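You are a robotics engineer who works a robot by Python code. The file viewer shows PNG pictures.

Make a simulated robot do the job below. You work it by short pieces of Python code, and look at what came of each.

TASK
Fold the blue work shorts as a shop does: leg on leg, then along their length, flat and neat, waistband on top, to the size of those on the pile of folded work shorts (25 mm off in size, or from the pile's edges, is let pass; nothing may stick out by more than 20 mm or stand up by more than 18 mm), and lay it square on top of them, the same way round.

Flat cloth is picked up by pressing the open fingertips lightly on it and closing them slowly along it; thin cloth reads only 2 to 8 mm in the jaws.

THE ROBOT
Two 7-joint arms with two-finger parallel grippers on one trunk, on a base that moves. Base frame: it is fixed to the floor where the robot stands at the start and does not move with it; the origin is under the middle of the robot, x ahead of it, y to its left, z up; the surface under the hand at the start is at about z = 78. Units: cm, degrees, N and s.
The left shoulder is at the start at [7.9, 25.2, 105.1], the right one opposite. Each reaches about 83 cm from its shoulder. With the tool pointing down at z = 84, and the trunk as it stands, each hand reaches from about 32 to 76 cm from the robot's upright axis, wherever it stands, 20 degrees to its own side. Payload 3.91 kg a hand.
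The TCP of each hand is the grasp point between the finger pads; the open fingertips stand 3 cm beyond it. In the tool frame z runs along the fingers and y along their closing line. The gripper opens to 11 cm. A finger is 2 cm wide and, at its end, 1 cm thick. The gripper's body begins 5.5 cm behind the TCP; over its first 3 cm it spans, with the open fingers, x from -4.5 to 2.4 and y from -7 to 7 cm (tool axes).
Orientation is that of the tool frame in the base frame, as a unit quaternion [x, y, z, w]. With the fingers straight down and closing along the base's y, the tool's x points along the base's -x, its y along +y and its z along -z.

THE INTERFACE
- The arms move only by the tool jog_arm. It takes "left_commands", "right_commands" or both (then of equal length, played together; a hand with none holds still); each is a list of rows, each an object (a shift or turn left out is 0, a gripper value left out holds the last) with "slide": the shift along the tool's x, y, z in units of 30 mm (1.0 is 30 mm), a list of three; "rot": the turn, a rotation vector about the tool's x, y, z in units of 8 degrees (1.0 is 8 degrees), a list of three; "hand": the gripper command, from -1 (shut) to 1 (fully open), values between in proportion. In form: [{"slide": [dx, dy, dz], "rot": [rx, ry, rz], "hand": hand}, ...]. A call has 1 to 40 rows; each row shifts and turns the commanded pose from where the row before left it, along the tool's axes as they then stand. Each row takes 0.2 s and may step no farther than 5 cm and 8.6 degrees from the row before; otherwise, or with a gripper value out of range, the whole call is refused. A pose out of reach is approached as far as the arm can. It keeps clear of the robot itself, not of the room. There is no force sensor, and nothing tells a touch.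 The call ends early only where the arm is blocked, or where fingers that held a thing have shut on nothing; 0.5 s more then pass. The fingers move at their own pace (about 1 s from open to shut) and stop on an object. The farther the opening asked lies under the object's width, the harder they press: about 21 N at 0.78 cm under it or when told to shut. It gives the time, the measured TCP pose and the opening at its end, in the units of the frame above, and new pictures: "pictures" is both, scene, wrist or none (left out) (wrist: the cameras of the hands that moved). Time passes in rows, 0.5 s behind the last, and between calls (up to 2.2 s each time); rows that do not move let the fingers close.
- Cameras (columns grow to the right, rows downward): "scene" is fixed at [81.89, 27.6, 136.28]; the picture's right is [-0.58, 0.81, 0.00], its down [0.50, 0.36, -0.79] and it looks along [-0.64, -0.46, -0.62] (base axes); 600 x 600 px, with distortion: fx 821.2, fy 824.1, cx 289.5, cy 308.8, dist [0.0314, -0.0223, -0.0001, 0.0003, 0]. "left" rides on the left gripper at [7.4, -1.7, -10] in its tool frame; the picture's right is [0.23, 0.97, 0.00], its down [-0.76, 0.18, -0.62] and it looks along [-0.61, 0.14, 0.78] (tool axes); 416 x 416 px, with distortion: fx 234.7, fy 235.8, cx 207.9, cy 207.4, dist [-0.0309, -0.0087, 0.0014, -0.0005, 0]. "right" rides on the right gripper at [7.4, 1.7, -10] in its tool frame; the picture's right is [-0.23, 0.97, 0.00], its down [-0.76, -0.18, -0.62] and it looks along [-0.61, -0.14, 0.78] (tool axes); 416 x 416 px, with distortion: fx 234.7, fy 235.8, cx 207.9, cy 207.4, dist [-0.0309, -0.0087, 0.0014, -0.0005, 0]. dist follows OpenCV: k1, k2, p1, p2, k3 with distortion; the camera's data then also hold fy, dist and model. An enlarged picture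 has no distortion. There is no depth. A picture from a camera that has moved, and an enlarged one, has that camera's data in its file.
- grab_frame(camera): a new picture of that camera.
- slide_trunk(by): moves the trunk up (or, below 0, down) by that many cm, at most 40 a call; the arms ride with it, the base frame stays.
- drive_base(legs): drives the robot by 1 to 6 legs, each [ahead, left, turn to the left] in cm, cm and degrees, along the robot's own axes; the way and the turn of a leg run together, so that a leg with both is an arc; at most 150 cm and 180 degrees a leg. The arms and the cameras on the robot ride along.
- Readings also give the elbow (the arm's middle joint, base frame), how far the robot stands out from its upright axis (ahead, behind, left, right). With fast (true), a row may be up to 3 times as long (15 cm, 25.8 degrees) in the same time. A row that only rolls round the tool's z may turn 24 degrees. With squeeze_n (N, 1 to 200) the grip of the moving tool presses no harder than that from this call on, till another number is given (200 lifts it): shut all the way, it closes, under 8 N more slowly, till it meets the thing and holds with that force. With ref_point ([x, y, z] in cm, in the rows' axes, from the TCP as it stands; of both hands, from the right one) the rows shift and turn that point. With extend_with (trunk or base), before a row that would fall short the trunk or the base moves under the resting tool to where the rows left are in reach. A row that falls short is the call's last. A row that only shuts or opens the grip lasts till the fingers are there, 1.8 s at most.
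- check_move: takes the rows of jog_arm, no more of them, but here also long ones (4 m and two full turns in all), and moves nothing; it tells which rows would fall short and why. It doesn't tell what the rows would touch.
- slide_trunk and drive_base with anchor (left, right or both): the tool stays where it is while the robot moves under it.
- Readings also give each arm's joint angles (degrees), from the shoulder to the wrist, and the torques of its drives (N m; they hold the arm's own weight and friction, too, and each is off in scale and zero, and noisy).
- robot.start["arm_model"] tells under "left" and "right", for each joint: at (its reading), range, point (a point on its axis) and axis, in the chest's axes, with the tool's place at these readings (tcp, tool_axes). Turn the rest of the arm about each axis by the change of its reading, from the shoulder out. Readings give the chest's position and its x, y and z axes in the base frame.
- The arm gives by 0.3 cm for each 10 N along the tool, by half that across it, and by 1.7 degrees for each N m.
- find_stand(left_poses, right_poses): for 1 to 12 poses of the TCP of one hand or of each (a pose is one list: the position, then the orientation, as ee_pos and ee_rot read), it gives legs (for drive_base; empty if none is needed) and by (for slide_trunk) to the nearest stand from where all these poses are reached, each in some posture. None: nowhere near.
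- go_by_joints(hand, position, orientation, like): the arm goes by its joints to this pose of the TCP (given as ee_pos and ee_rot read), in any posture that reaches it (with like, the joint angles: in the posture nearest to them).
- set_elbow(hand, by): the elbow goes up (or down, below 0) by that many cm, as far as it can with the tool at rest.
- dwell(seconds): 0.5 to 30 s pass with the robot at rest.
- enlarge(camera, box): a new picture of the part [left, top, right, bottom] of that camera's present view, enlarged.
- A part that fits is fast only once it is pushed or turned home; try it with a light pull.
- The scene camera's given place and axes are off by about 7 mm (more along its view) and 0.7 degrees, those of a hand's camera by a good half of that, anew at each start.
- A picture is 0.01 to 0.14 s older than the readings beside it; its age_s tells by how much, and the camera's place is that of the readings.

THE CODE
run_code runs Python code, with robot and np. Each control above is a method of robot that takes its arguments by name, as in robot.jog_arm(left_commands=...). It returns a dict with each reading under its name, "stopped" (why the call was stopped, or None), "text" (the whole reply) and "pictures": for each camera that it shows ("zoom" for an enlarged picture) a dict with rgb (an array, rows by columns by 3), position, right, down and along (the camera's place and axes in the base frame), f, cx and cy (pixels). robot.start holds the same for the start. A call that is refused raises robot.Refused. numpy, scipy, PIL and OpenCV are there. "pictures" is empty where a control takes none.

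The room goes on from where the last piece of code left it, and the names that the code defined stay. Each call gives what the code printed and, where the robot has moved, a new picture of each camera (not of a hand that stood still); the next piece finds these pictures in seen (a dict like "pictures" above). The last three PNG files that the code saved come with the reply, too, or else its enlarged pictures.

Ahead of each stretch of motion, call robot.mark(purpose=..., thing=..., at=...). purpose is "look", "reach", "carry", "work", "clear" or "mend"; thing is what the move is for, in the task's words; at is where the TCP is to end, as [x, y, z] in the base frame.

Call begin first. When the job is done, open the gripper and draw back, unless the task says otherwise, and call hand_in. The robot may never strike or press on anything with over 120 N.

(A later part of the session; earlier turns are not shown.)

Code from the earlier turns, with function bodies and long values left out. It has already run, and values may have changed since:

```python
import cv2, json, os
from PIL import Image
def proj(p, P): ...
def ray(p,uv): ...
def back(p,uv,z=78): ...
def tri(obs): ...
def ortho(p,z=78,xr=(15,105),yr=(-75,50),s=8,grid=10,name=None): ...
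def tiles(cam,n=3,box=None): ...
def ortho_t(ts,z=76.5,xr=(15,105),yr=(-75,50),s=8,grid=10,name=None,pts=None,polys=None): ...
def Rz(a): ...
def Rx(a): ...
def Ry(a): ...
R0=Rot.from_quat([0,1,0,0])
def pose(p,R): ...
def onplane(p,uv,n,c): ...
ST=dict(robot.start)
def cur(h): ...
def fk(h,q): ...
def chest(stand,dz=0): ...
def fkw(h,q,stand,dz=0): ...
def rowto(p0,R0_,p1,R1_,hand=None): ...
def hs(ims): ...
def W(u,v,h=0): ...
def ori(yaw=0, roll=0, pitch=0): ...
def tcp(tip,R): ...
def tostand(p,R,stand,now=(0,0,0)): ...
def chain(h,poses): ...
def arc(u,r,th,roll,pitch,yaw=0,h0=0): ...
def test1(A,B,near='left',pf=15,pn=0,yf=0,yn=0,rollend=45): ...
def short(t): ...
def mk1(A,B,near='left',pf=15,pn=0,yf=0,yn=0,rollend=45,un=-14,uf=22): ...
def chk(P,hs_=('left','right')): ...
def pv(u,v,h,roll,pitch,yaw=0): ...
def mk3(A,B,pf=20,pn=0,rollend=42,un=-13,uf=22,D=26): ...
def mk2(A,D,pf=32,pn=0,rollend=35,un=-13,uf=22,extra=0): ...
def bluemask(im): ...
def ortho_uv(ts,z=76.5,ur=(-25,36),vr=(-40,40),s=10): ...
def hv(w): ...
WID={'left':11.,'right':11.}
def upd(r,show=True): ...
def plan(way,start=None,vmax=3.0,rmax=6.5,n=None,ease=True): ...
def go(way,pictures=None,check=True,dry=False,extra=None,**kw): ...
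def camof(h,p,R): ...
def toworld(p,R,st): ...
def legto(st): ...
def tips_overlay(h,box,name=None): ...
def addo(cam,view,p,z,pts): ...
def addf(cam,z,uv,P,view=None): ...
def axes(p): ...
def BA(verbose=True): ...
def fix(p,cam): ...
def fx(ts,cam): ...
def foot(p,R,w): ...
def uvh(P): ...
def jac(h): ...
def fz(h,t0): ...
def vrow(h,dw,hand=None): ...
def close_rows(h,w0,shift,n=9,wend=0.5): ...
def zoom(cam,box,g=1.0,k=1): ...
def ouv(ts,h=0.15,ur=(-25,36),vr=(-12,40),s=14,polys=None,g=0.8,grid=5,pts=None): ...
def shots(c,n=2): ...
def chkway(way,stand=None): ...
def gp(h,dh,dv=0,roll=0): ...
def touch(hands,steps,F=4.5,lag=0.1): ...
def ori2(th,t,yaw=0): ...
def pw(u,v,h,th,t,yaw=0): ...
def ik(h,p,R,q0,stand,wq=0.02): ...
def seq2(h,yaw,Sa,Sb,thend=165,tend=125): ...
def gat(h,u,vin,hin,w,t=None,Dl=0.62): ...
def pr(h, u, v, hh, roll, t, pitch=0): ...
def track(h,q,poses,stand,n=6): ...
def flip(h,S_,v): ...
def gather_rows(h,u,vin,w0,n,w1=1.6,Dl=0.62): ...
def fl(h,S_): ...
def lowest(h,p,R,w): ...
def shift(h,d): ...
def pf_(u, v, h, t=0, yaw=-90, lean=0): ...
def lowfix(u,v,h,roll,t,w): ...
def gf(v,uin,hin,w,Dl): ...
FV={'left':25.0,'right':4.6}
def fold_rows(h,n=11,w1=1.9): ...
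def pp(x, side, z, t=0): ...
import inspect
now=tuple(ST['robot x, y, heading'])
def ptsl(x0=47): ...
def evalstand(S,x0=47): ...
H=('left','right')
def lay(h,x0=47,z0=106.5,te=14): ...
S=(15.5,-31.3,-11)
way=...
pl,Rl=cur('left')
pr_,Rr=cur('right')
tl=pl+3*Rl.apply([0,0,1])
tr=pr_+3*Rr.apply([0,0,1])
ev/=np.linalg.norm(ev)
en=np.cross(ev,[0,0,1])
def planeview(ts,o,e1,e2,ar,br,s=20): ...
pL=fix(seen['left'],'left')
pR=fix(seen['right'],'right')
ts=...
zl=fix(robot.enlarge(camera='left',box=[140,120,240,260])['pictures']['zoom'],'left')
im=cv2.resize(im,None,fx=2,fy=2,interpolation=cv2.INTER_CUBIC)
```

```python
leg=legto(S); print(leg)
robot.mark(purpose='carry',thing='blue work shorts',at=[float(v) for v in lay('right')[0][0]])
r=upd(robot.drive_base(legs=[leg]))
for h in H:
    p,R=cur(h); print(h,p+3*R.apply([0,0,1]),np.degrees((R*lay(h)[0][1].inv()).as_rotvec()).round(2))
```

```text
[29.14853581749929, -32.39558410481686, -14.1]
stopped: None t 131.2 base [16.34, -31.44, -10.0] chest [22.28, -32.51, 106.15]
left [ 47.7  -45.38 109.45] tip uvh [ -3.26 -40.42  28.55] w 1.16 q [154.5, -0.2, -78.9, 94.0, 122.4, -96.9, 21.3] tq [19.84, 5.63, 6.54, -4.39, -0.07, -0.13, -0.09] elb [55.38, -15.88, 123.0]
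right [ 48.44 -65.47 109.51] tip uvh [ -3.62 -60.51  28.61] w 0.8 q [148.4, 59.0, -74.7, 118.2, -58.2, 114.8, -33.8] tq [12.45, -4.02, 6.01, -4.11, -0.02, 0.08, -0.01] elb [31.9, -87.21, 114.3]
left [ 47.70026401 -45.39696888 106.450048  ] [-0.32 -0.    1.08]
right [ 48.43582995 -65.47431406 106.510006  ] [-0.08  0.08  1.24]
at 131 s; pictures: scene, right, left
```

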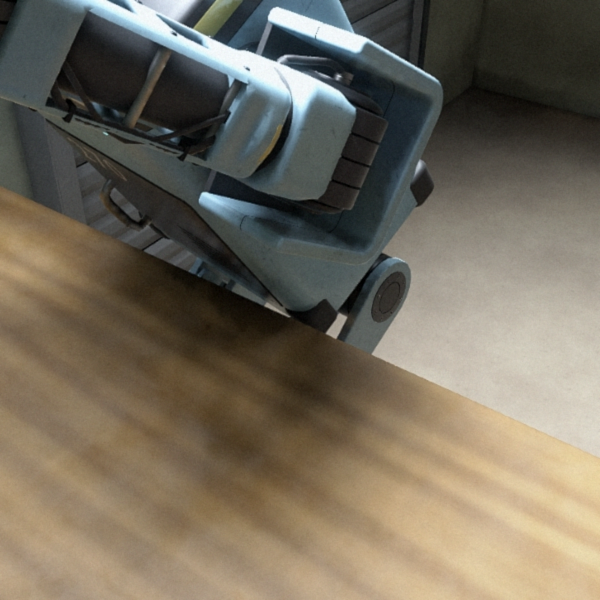

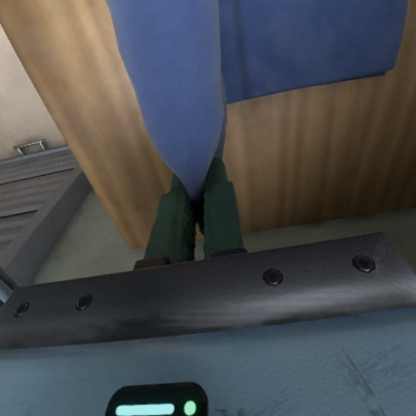

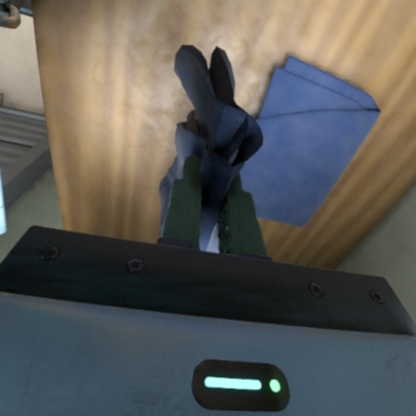

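```python
T5={h:shots(h) for h in H}
ims=[ortho_t(T5[h],z=80.1,xr=(42,86),yr=(-76,-32),s=15,grid=5) for h in H]
Image.fromarray((255*(hs(ims)/255.)**0.75).astype(np.uint8)).save('pile.png')
```

```text
at 132 s; pictures: pile.png
```

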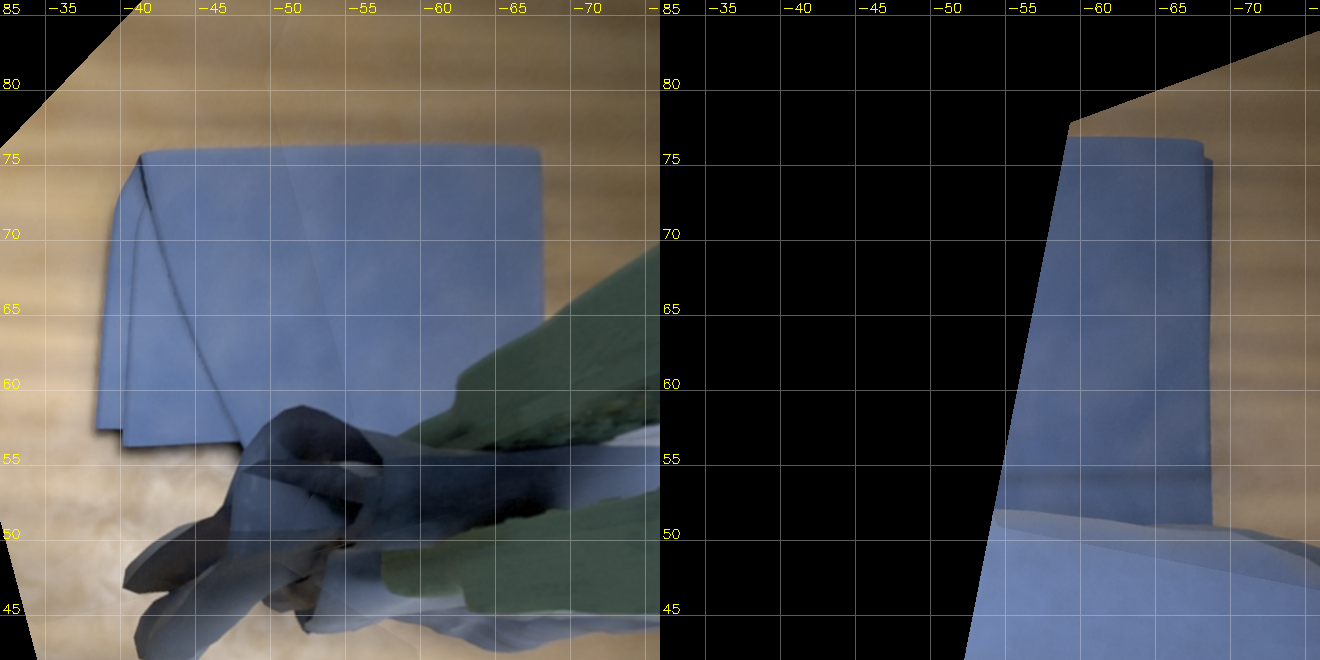

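```python
PA=1.2
def pp(x,side,z,t=0,dy=0):
    R=Rz(PA)*Ry(t)*Rz(-90)*R0
    y=(-44.95 if side=='left' else -65.05)+dy+(x-73.5)*np.tan(np.radians(PA))
    tip=np.array([x-(y+55.0)*np.tan(np.radians(PA)),y,z]); return tcp(tip,R),R
way={h:[pp(47.8,h,103.8,0),pp(54.6,h,97,0),pp(64.5,h,88.2,7),pp(70.5,h,84.3,13)] for h in H}
print(chk({h:way[h]+[pp(73.5,h,82.6,16)] for h in H}))
print(chk({h:way[h]+[pp(73.5,h,82.6,16),pp(77,h,82.6,9),pp(80,h,85,0)] for h in H}))
for h in H:
    o=track(h,np.array(ST[h+'_joint angles']),way[h]+[pp(73.5,h,82.6,16)],tuple(ST['robot x, y, heading']),n=3)
    print(h,[(round(a[1],2),round(a[0][3]),a[2][3].round(0).tolist()) for a in o])
robot.mark(purpose='carry',thing='blue work shorts',at=[float(v) for v in pp(73.5,'right',82.6,16)[0]])
r=go(way,pictures='wrist',vmax=2.2)
```

```text
OK
OK
left [(np.float64(0.0), 97, [56.0, -16.0, 122.0]), (np.float64(0.0), 95, [59.0, -15.0, 118.0]), (np.float64(0.0), 77, [61.0, -15.0, 111.0]), (np.float64(0.0), 55, [60.0, -18.0, 107.0]), (np.float64(0.0), 35, [59.0, -22.0, 105.0])]
right [(np.float64(0.0), 123, [31.0, -88.0, 113.0]), (np.float64(0.0), 117, [34.0, -87.0, 111.0]), (np.float64(0.0), 93, [42.0, -82.0, 107.0]), (np.float64(0.0), 68, [47.0, -77.0, 106.0]), (np.float64(0.0), 50, [50.0, -72.0, 105.0])]
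stopped: None t 136.2 base [16.34, -31.45, -10.0] chest [22.26, -32.51, 106.11]
left [ 70.89 -44.94  87.26] tip uvh [ 19.27 -41.21   6.43] w 1.16 q [126.7, -1.9, -95.8, 55.3, 108.2, -92.0, -22.0] tq [30.69, 1.32, 5.86, -1.85, -0.02, -0.18, -0.12] elb [60.22, -17.79, 106.9]
right [ 71.26 -65.01  87.19] tip uvh [ 18.52 -61.28   6.36] w 0.8 q [123.5, 29.9, -89.7, 67.9, -84.0, 102.2, -62.7] tq [22.21, 0.48, 7.08, -0.6, -0.03, 0.11, 0.08] elb [47.0, -76.7, 105.29]
 err left [-0.08  0.06  0.04] [ 0.06 -0.41  0.02]
 err right [-0.13  0.09 -0.03] [-0.   -0.17  0.19]
at 136 s; pictures: scene, right, left
```

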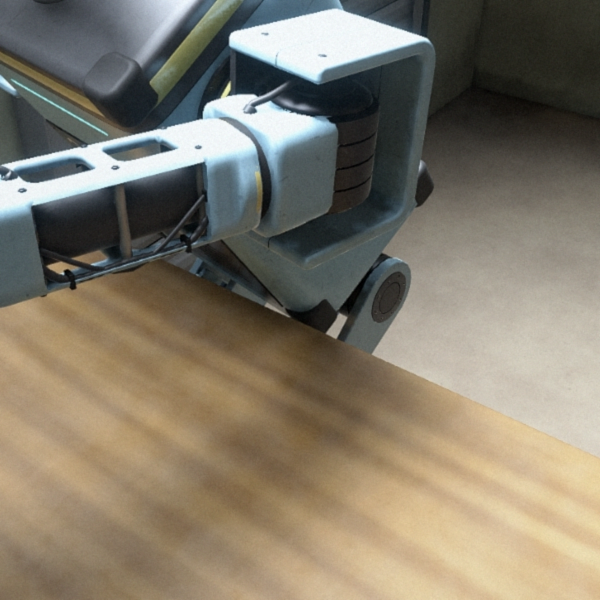

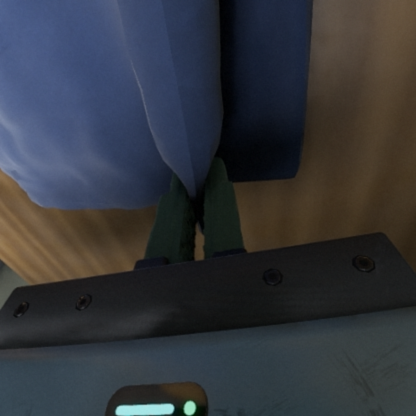

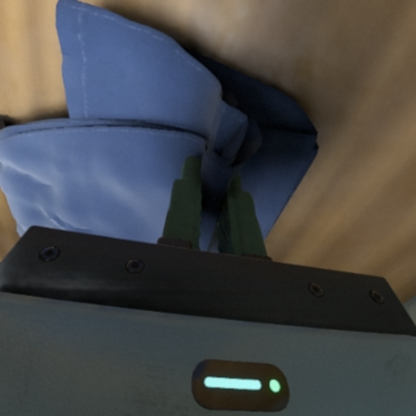

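```python
T6={h:shots(h) for h in H}
PILE=np.array([[76.0,-41.3,0],[76.6,-68.2,0],[49.9,-68.8,0],[49.4,-49.9,0],[56.5,-48,0],[56.3,-40.2,0],[57.4,-38.4,0],[72,-39.6,0]])
for z,n in((80.1,'a.png'),(81.2,'b.png')):
    ims=[ortho_t(T6[h],z=z,xr=(40,84),yr=(-76,-32),s=15,grid=5,polys=[PILE]) for h in H]
    Image.fromarray((255*(hs(ims)/255.)**0.65).astype(np.uint8)).save(n)
```

```text
at 136 s; pictures: a.png, b.png
```

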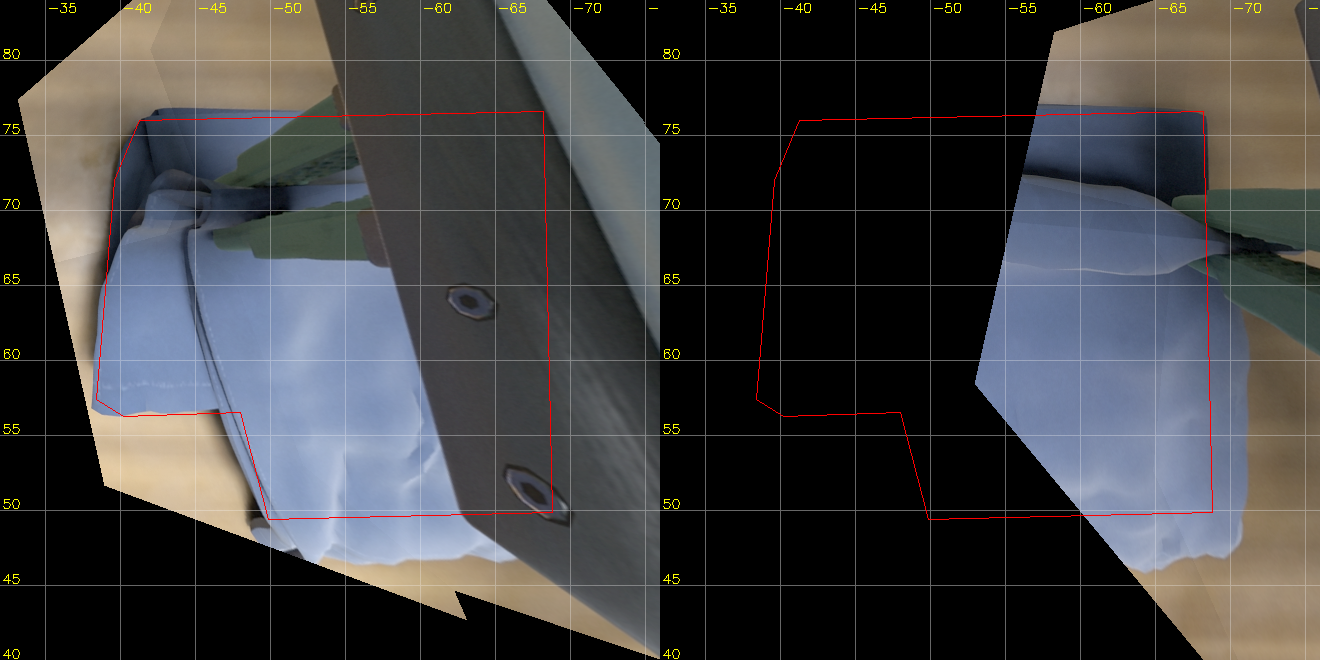

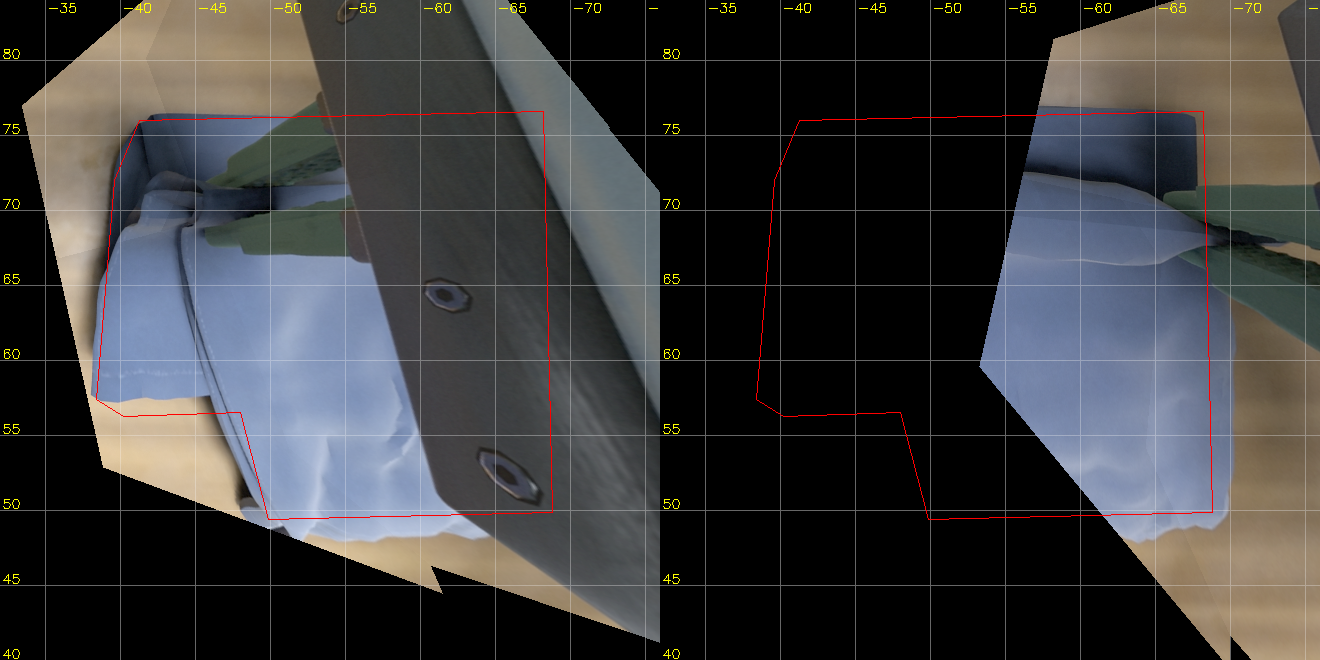

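```python
for te in (16,18,20,22):
    print(te,chk({h:[pp(74.2,h,82.7,te,0.6)] for h in H}))
way={h:[pp(74.2,h,82.7,18,0.6)] for h in H}
r=go(way,pictures='wrist',vmax=1.2)
```

```text
16 OK
18 OK
20 left row 1 (row 1: the arm would meet the robot's body; short by 0.4 cm and 1.0 degrees
22 left row 1 (row 1: the arm is stretched; short by 0.9 cm and 2.0 degrees
stopped: None t 137.8 base [16.34, -31.45, -10.0] chest [22.28, -32.5, 106.11]
left [ 74.94 -44.34  85.55] tip uvh [ 23.08 -40.83   4.8 ] w 1.16 q [122.8, -12.5, -95.2, 25.2, 108.3, -99.3, -40.1] tq [31.83, 1.85, 2.63, -0.9, -0.08, -0.16, 0.03] elb [57.9, -23.51, 104.58]
right [ 75.41 -64.44  85.56] tip uvh [ 22.42 -60.92   4.81] w 0.8 q [122.1, 15.3, -91.5, 39.9, -84.8, 106.0, -76.2] tq [24.72, 0.36, 4.6, -1.09, 0.0, 0.21, 0.06] elb [50.92, -69.1, 104.51]
 err left [ 0.04 -0.02 -0.  ] [ 0.03 -0.1   0.03]
 err right [ 0.09 -0.02  0.01] [0.12 0.31 0.09]
at 138 s; pictures: scene, right, left
```

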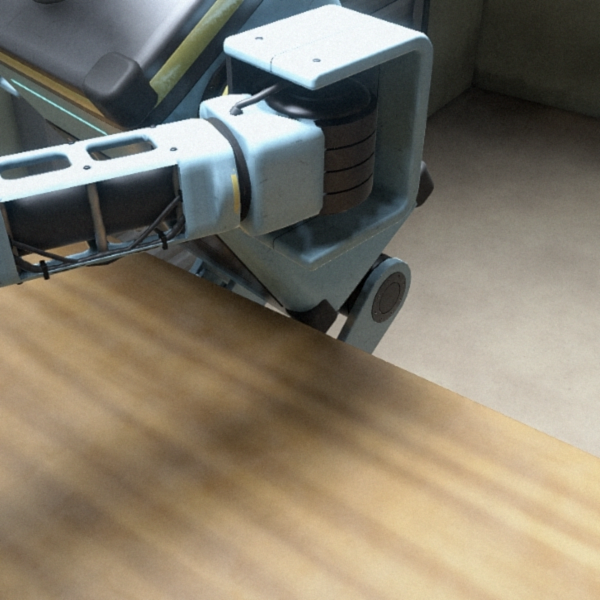

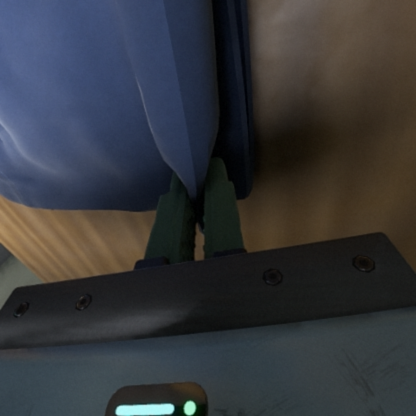

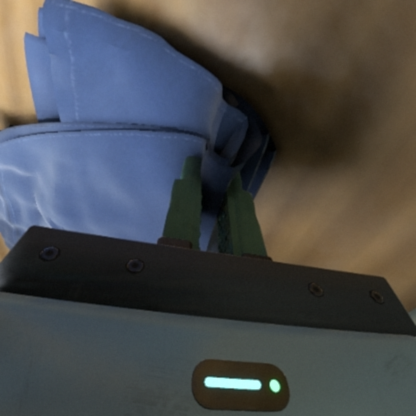

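```python
T7={h:shots(h) for h in H}
for z,n in((80.1,'a.png'),(81.2,'b.png')):
    ims=[ortho_t(T7[h],z=z,xr=(40,84),yr=(-76,-32),s=15,grid=5,polys=[PILE]) for h in H]
    Image.fromarray((255*(hs(ims)/255.)**0.65).astype(np.uint8)).save(n)
```

```text
at 141 s; pictures: a.png, b.png
```

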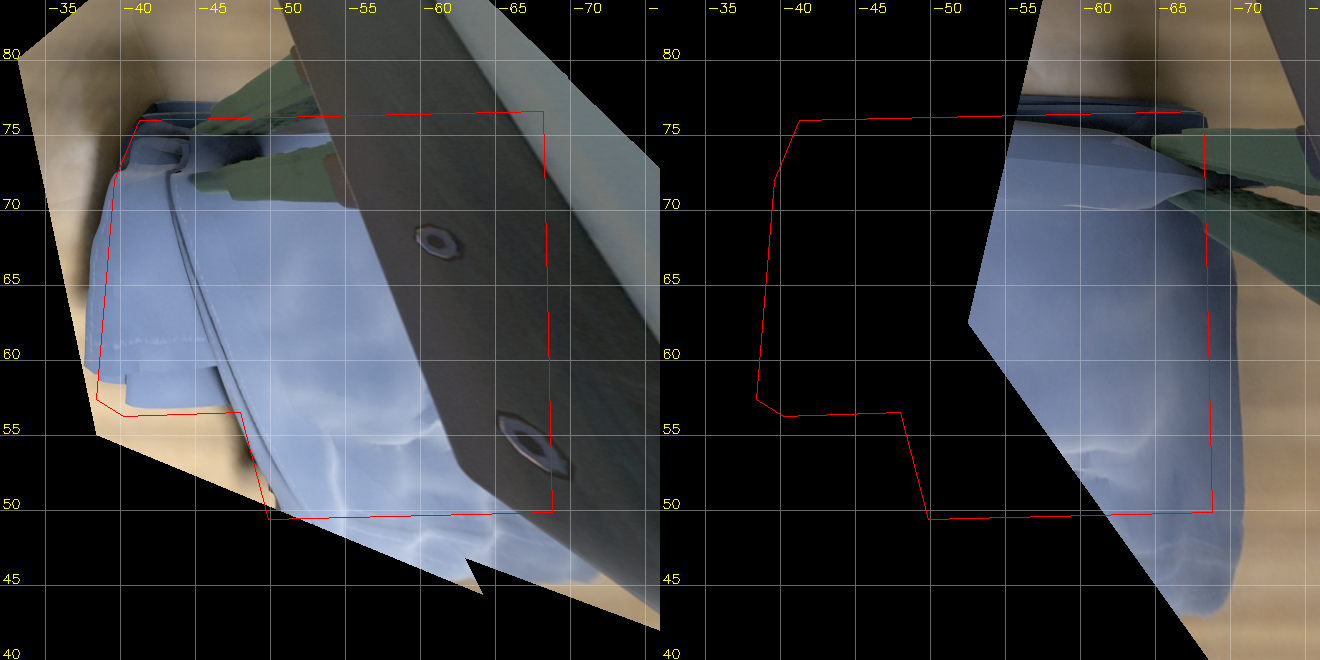

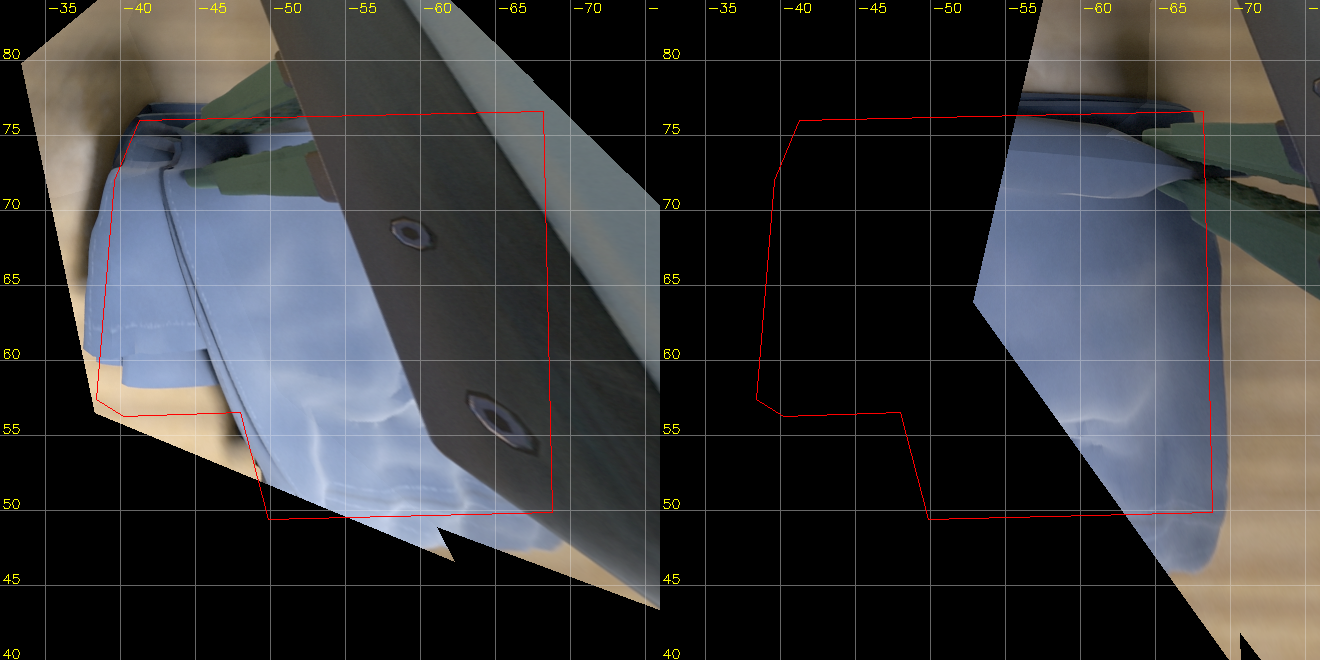

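```python
def rear(xr,h,z,t,w,dy=0.6):
    # pose from the rear fingertip's inner edge
    p,R=pp(xr+w/2*np.cos(np.radians(t)),h,z-w/2*np.sin(np.radians(t)),t,dy); return p,R,w
way={h:[rear(73.7,h,82.9,16,3.2),rear(74.3,h,83.1,9,7.5)] for h in H}
WID.update({'left':1.0,'right':0.8})
rows,ws=plan(way,n=6,ease=False)
for r_ in rows['left_commands']: print(np.round(r_['slide'],2),np.round(r_['rot'],2),round((r_['hand']+1)*5.5,2))
print(robot.check_move(**rows)['text'])
```

```text
[ 0.01  0.21 -0.01] [-0.16 -0.    0.  ] 2.48
[ 0.    0.19 -0.04] [-0.18 -0.    0.  ] 3.68
[ 0.    0.18 -0.05] [-0.19  0.    0.  ] 4.64
[ 0.    0.17 -0.05] [-0.19 -0.   -0.  ] 5.59
[-0.    0.17 -0.05] [-0.19 -0.    0.  ] 6.55
[-0.    0.16 -0.05] [-0.19  0.    0.  ] 7.5
left hand would fall short: row 3, 4, 5 (row 3: the arm would meet the robot's body; short by 0.6 cm and 2.0 degrees; the last pose is in reach with the trunk moved by -5.0 cm; with extend_with the robot looks for a place from which the rows are in reach)
at 143 s; pictures: scene
```

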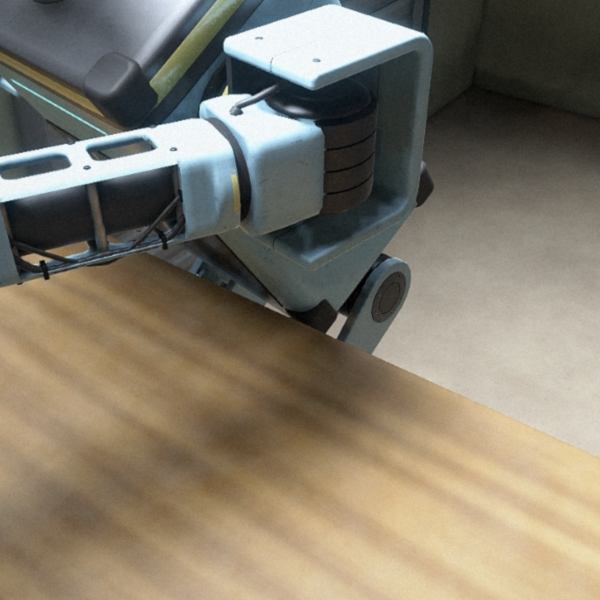

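```python
way={h:[rear(73.7,h,82.9,14,3.2),rear(74.3,h,83.1,4,7.0)] for h in H}
rows,ws=plan(way,n=6,ease=False)
for r_ in rows['left_commands']: print(np.round(r_['slide'],2),np.round(r_['rot'],2),round((r_['hand']+1)*5.5,2))
t=robot.check_move(**rows)['text']; print(t)
if 'every row' in t:
    robot.mark(purpose='clear',thing='blue work shorts',at=[float(v) for v in way['right'][-1][0]])
    r=upd(robot.jog_arm(**rows,pictures='wrist')); WID.update(ws)
```

```text
[ 0.01  0.15 -0.01] [-0.27 -0.    0.  ] 2.22
[ 0.    0.15 -0.03] [-0.28 -0.    0.  ] 3.37
[ 0.    0.15 -0.05] [-0.3  0.   0. ] 4.28
[ 0.    0.15 -0.06] [-0.3 -0.  -0. ] 5.19
[-0.    0.15 -0.07] [-0.3  0.   0. ] 6.09
[-0.    0.16 -0.08] [-0.3 -0.  -0. ] 7.0
every row is in reach
stopped: None t 144.8 base [16.34, -31.45, -10.0] chest [22.29, -32.5, 106.11]
left [ 77.79 -44.24  85.82] tip uvh [ 26.62 -40.91   4.93] w 6.96 q [125.3, -7.4, -97.5, 37.9, 101.2, -89.5, -33.9] tq [31.61, 1.16, 3.91, -1.67, -0.07, -0.08, -0.06] elb [59.2, -20.8, 105.9]
right [ 78.2  -64.39  85.86] tip uvh [ 25.96 -61.05   4.97] w 6.96 q [122.7, 20.9, -90.0, 51.2, -88.9, 93.5, -70.8] tq [23.37, -0.89, 5.75, -1.25, 0.04, 0.25, -0.06] elb [49.59, -72.21, 104.9]
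at 145 s; pictures: scene, right, left
```

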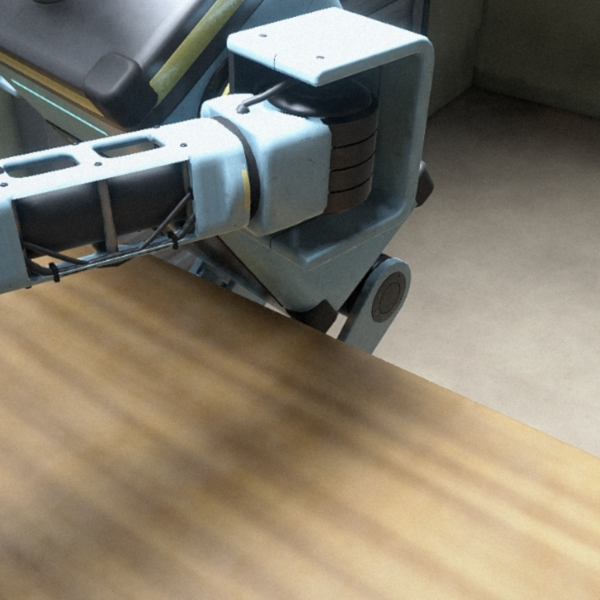

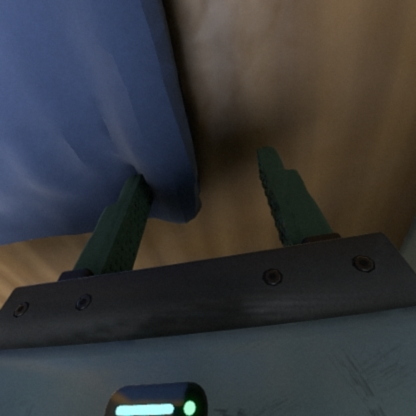

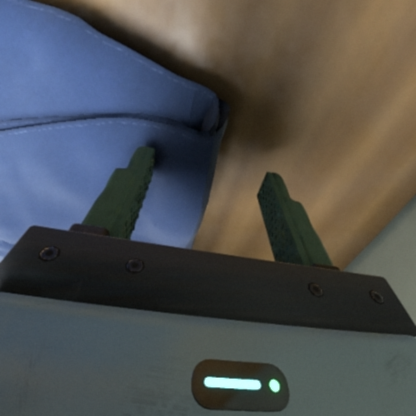

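```python
T8={h:shots(h) for h in H}
ims=[ortho_t(T8[h],z=81.5,xr=(44,88),yr=(-76,-32),s=15,grid=5,polys=[PILE]) for h in H]
Image.fromarray((255*(hs(ims)/255.)**0.65).astype(np.uint8)).save('a.png')
Image.fromarray(hs([zoom('left',[110,60,270,220],0.55,1.5),zoom('right',[70,100,230,260],0.55,1.5)])).save('b.png')
```

```text
at 145 s; pictures: a.png, b.png
```

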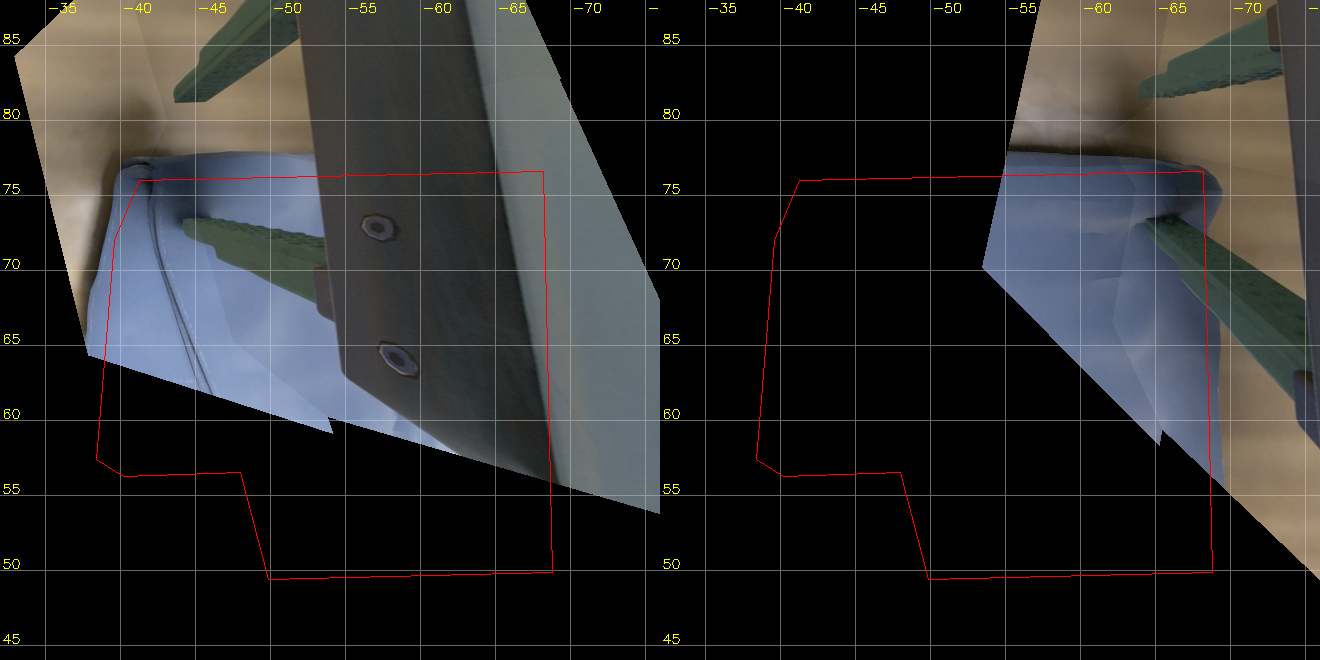

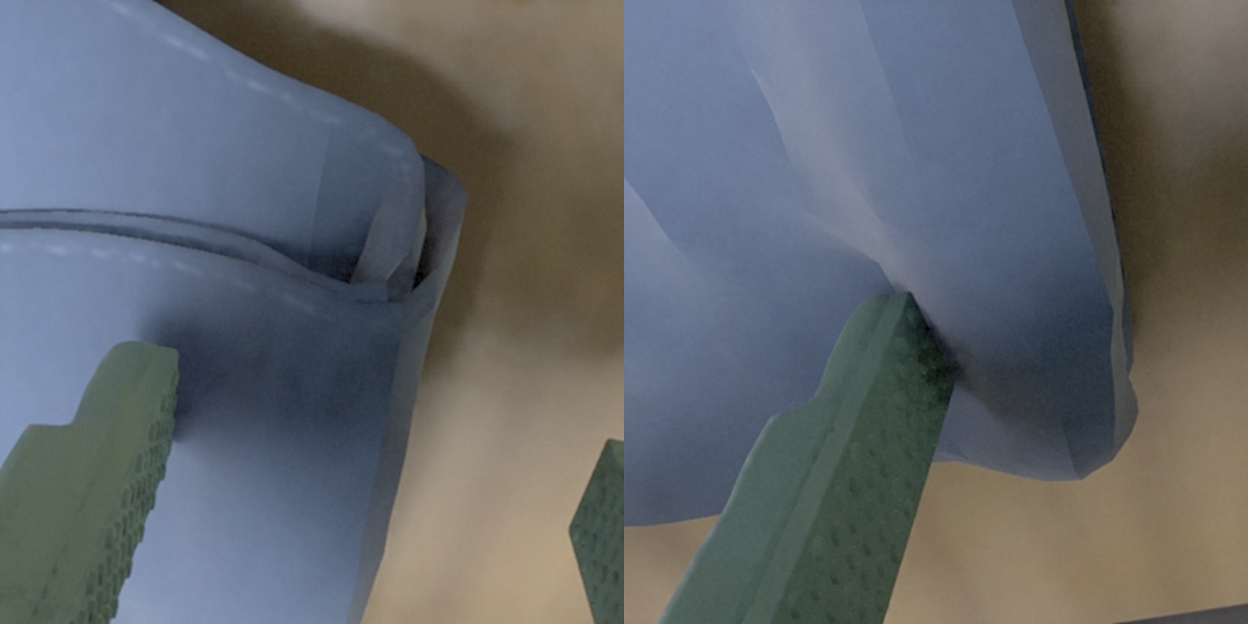

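```python
way={h:[pp(77.6,h,85.5,2,0.6),pp(75,h,91,0,1.6)] for h in H}
robot.mark(purpose='clear',thing='blue work shorts',at=[float(v) for v in pp(65,'right',92,0,1.6)[0]])
r=go(way,pictures='wrist',vmax=2.5)
TA={h:shots(h) for h in H}
ims=[ortho_t(TA[h],z=81.5,xr=(44,88),yr=(-76,-32),s=15,grid=5,polys=[PILE]) for h in H]
Image.fromarray((255*(hs(ims)/255.)**0.65).astype(np.uint8)).save('a.png')
```

```text
stopped: None t 146.5 base [16.34, -31.45, -10.0] chest [22.3, -32.49, 106.06]
left [ 74.75 -43.28  93.98] tip uvh [ 23.87 -39.8   13.08] w 6.96 q [135.6, 0.8, -97.3, 58.3, 104.6, -90.5, -21.9] tq [29.87, 1.49, 5.43, -2.58, -0.04, 0.0, -0.07] elb [59.99, -16.08, 111.9]
right [ 75.21 -63.39  93.94] tip uvh [ 23.22 -59.9   13.04] w 6.96 q [130.6, 28.2, -89.1, 67.5, -85.4, 96.8, -61.6] tq [23.04, -0.5, 6.73, -1.41, 0.07, 0.22, 0.07] elb [47.2, -75.8, 109.08]
 err left [-0.01  0.04 -0.02] [-0.16 -0.    0.1 ]
 err right [ 0.03  0.03 -0.06] [-0.    0.16 -0.07]
at 146 s; pictures: scene, right, left, a.png
```

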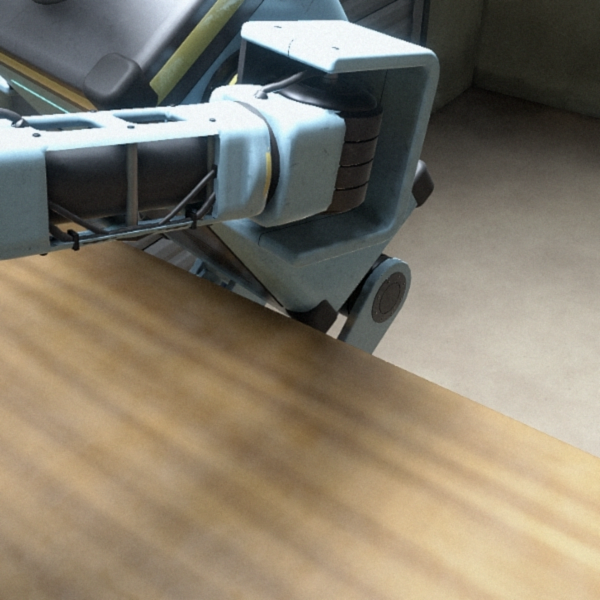

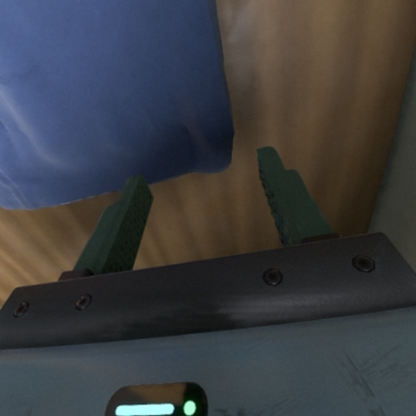

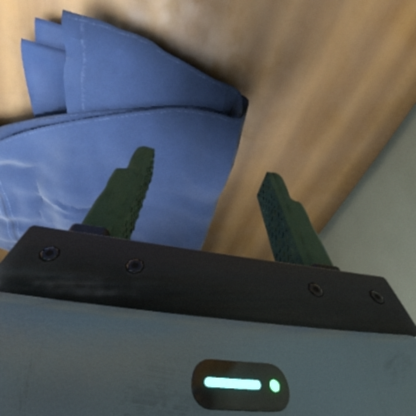

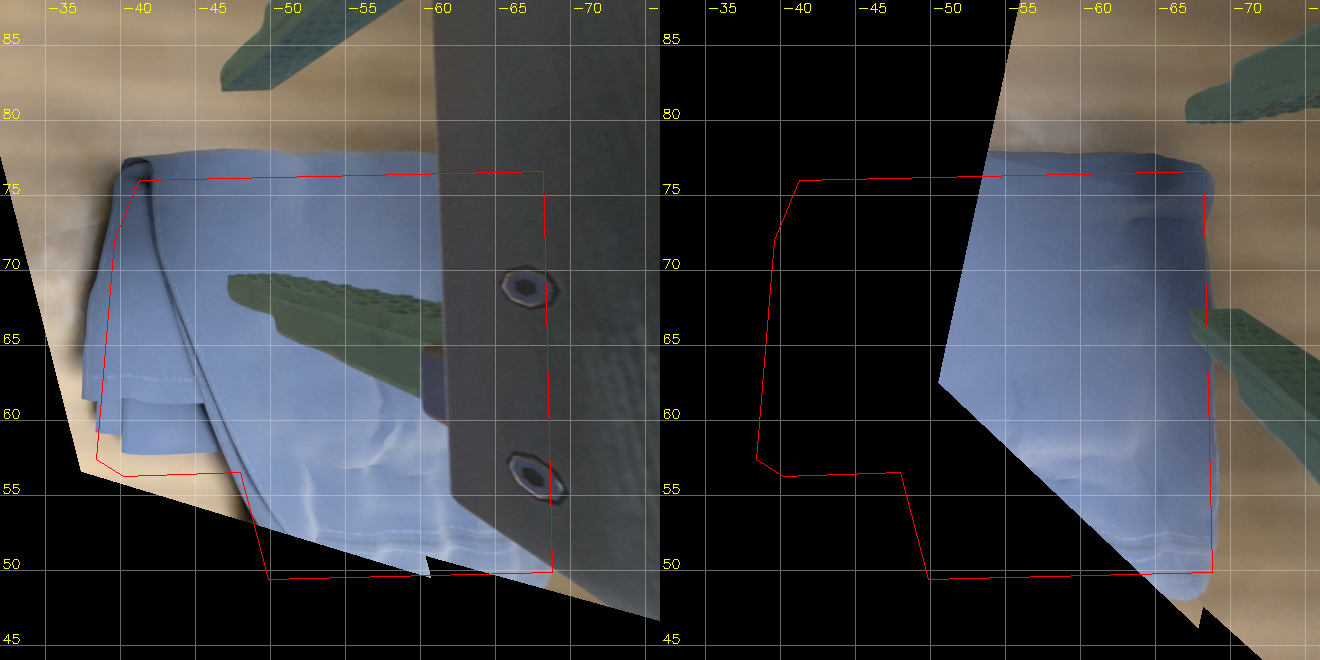

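```python
way={h:[pp(60,h,92,0,1.6)] for h in H}
robot.mark(purpose='clear',thing='blue work shorts',at=[float(v) for v in way['right'][-1][0]])
r=go(way,pictures='wrist',vmax=3.0)
TB={h:shots(h) for h in H}
ims=[ortho_t(TB[h],z=81.5,xr=(40,84),yr=(-76,-32),s=15,grid=5,polys=[PILE]) for h in H]
Image.fromarray((255*(hs(ims)/255.)**0.65).astype(np.uint8)).save('a.png')
```

```text
stopped: None t 148.6 base [16.34, -31.45, -10.0] chest [22.2, -32.49, 106.41]
left [ 59.77 -43.55  95.  ] tip uvh [  8.9  -39.23  14.1 ] w 6.96 q [140.4, 6.6, -95.1, 93.4, 107.4, -86.2, 6.3] tq [25.12, 2.02, 7.09, -2.86, -0.08, 0.0, -0.09] elb [59.91, -12.69, 115.2]
right [ 60.13 -63.73  95.07] tip uvh [  8.15 -59.41  14.17] w 6.96 q [131.7, 50.2, -86.2, 109.2, -81.1, 98.2, -41.3] tq [16.19, -1.78, 7.15, -1.91, -0.01, 0.03, 0.05] elb [38.31, -84.9, 109.2]
 err left [0.01 0.08 0.  ] [ 0.16  0.   -0.39]
 err right [-0.05  0.    0.07] [-0.08 -0.08 -0.07]
at 149 s; pictures: scene, right, left, a.png
```

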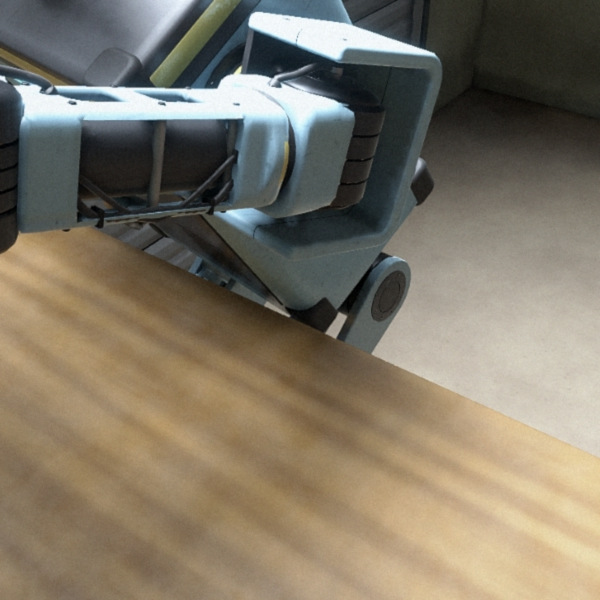

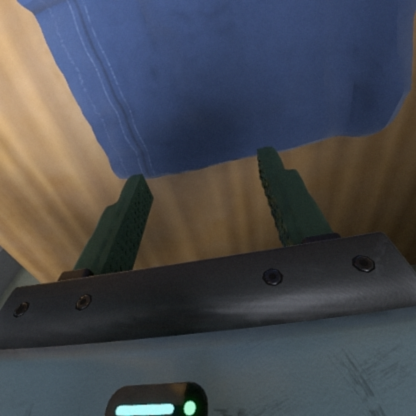

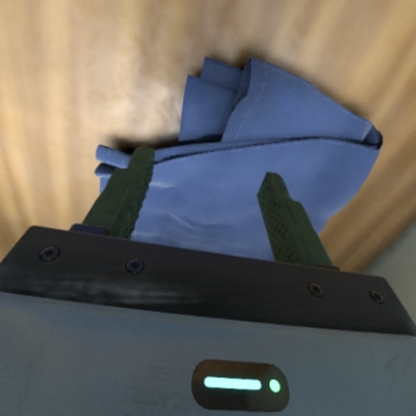

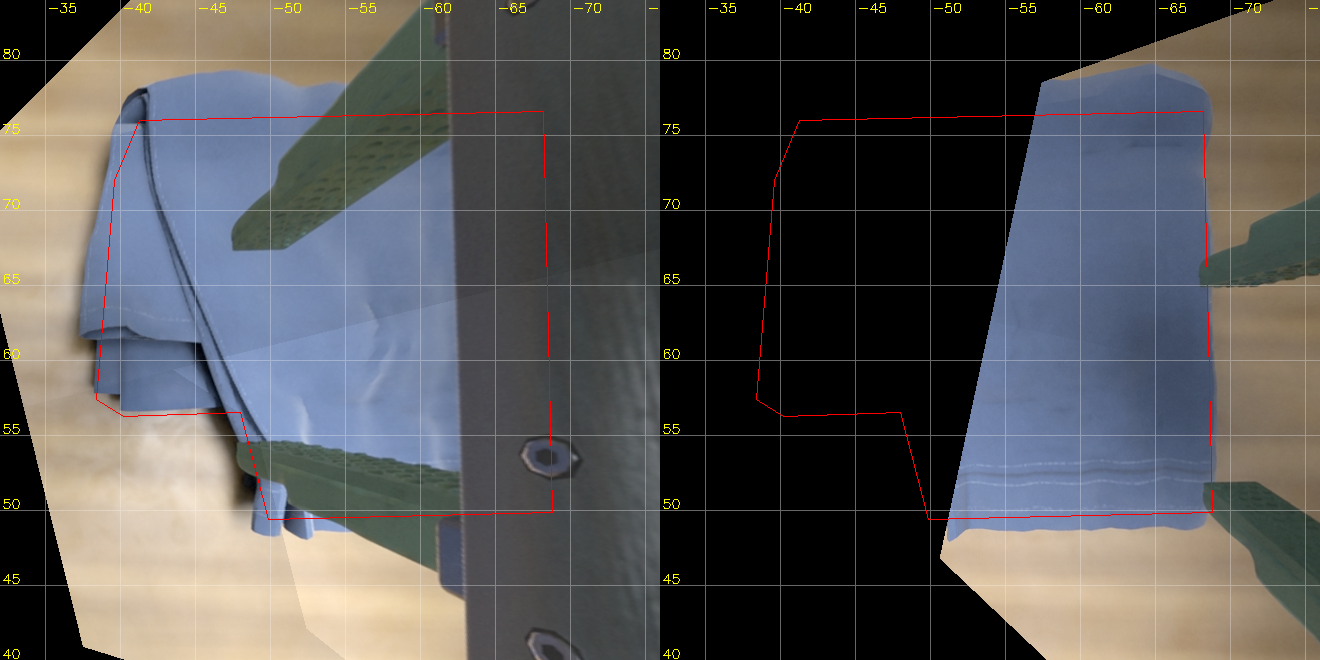

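```python
from scipy import ndimage as ndi
def omask(ts,z,xr,yr,s):
    im=ortho_t(ts,z=z,xr=xr,yr=yr,s=s,grid=0).astype(np.float32)
    return im
def sweep(sets,xr,yr,zs,s=12,win=1.3,hp=0.45):
    sc=[]
    for z in zs:
        F=[];M=[]
        for ts in sets:
            im=omask(ts,z,xr,yr,s); g=np.log(im.sum(-1)+10)
            ok=(im.sum(-1)>25)&~((im[...,1]>im[...,2]*0.98)&(im[...,1]>im[...,0]*1.05))
            ok&=(im.max(-1)-im.min(-1)>0.15*im.max(-1))
            ok=ndi.binary_erosion(ok,iterations=3).astype(np.float32)
            lo=cv2.GaussianBlur(g*ok,(0,0),hp*s)/(cv2.GaussianBlur(ok,(0,0),hp*s)+1e-4)
            f=(cv2.GaussianBlur(g,(0,0),0.9)-lo)*ok
            f=np.tanh(f/0.02)
            F.append(f);M.append(ok)
        num=0;den=0
        G=lambda a: cv2.GaussianBlur(a,(0,0),win*s/2)
        for i in range(len(sets)):
            for j in range(i):
                m=M[i]*M[j]; w=G(m)
                c=G(F[i]*F[j]*m)/np.sqrt(G(F[i]**2*m)*G(F[j]**2*m)+1e-6)
                num=num+c*w*(w>0.4); den=den+w*(w>0.4)
        sc.append(num/(den+0.2))
    sc=np.array(sc); return np.array(zs)[sc.argmax(0)],sc.max(0)
def showh(Zm,C,xr,yr,s,lo=77,hi=85,th=0.3):
    v=np.clip((Zm-lo)/(hi-lo),0,1); im=cv2.applyColorMap((v*255).astype(np.uint8),cv2.COLORMAP_TURBO)[...,::-1].copy(); im[C<th]=60
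    for x in np.arange(np.ceil(xr[0]/2)*2+1,xr[1],2.0):
        for y in np.arange(np.ceil(yr[0]/3)*3+1,yr[1],3.0):
            i,j=int((xr[1]-x)*s),int((yr[1]-y)*s)
            if i<C.shape[0] and j<C.shape[1] and C[i,j]>=th: cv2.putText(im,'%.1f'%(Zm[i,j]-80),(j-12,i+4),0,0.38,(0,0,0),1)
    for x in range(int(np.ceil(xr[0]/5)*5),int(xr[1])+1,5): cv2.putText(im,str(x),(2,int((xr[1]-x)*s)+4),0,0.45,(255,255,255),1)
    for y in range(int(np.ceil(yr[0]/5)*5),int(yr[1])+1,5): cv2.putText(im,str(y),(int((yr[1]-y)*s)-14,12),0,0.45,(255,255,255),1)
    return im
xr,yr,s=(42,84),(-76,-32),14
zs=np.arange(76.8,86,0.2)
out=[]
HM={}
for h in H:
    Zm,C=sweep([TA[h],TB[h]],xr,yr,zs,s=s,win=1.8); HM[h]=(Zm,C); out.append(showh(Zm,C,xr,yr,s))
Image.fromarray(hs(out)).save('h.png')
```

```text
at 149 s; pictures: h.png
```

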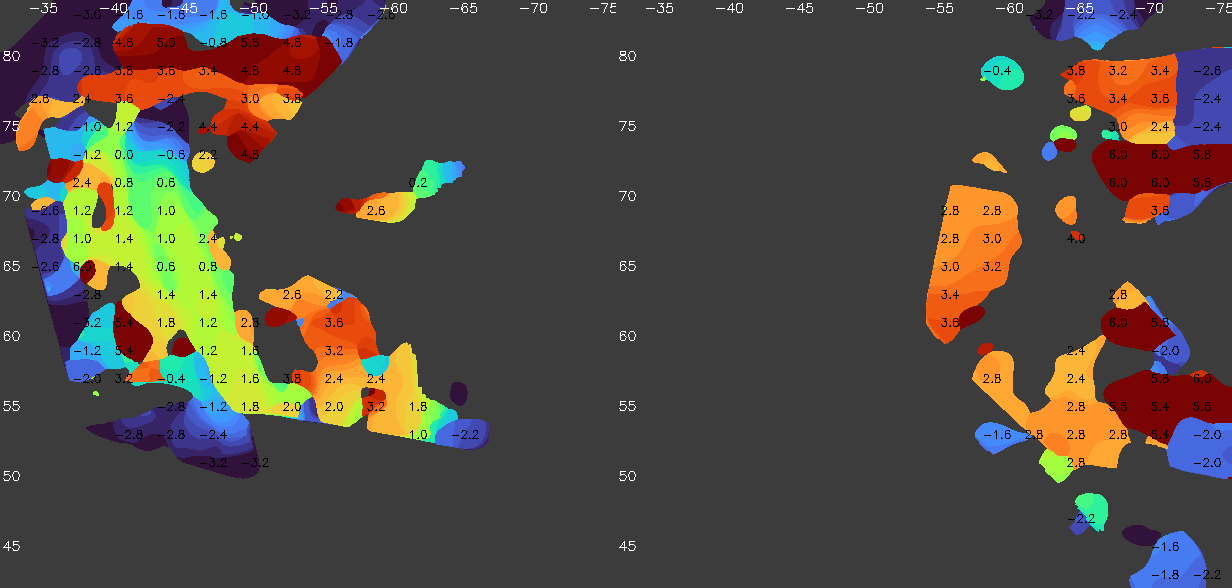

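```python
import linecache
ks=[k for k in linecache.cache if not k.endswith('.py')]
print(len(ks),ks[-5:])
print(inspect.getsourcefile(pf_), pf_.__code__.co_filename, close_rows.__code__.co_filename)
```

```text
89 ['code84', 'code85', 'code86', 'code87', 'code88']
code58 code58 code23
at 149 s; pictures: none, as the robot has not moved
```

```python
XR={'left':71.7,'right':71.5}; W0=5.5
way={h:[rear(XR[h]-3,h,89,0,6.2,1.0),rear(XR[h],h,85.3,0,W0),rear(XR[h],h,82.0,0,W0)] for h in H}
robot.mark(purpose='mend',thing='blue work shorts: the fold, 2 cm too long and standing up',at=[float(v) for v in rear(XR['right'],'right',81.1,0,W0)[0]])
r=go(way,vmax=2.4)
TQ0={h:np.array(ST[h+'_joint torques']) for h in H}; P0={h:cur(h) for h in H}
def tipw(h): p,R=cur(h); return p+3*R.apply([0,0,1])
def touch(hands,steps,F=4.5,lag=0.1):
    act=list(hands); tot={h:0 for h in hands}; z0={h:cur(h)[0][2] for h in hands}
    for s in steps:
        r=upd(robot.jog_arm(**{h+'_commands':[vrow(h,[0,0,-s])] for h in act}),False)
        for h in list(act):
            tot[h]+=s; p,R=cur(h); f=fz(h,TQ0[h]); lg=tot[h]-(z0[h]-p[2])
            print(h,'down',round(tot[h],2),'tip',tipw(h).round(2),'lag',round(lg,2),'F',round(f,1),r['stopped'])
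            if f>F or lg>lag: act.remove(h)
        if not act: break
Image.fromarray(hs([zoom('left',[90,40,330,280],.55,1.6),zoom('right',[90,40,330,280],.55,1.6)])).save('a.png')
```

```text
stopped: None t 151.6 base [16.34, -31.45, -10.0] chest [22.21, -32.49, 106.39]
left [ 74.24 -44.33  84.99] tip uvh [ 23.3  -40.82   4.09] w 5.52 q [126.9, -0.3, -100.3, 59.4, 99.0, -83.0, -20.0] tq [29.94, 1.56, 6.07, -1.59, -0.06, -0.1, -0.02] elb [60.5, -16.8, 107.19]
right [ 74.5  -64.42  85.  ] tip uvh [ 22.46 -60.89   4.1 ] w 5.44 q [122.0, 31.1, -90.9, 71.5, -90.4, 88.6, -60.8] tq [21.63, 0.27, 6.66, -0.79, 0.0, 0.14, 0.01] elb [46.49, -77.29, 104.8]
 err left [ 0.01  0.   -0.01] [-0.24  0.08 -0.07]
 err right [0.05 0.01 0.  ] [-0.16 -0.   -0.07]
at 152 s; pictures: scene, right, left, a.png
```

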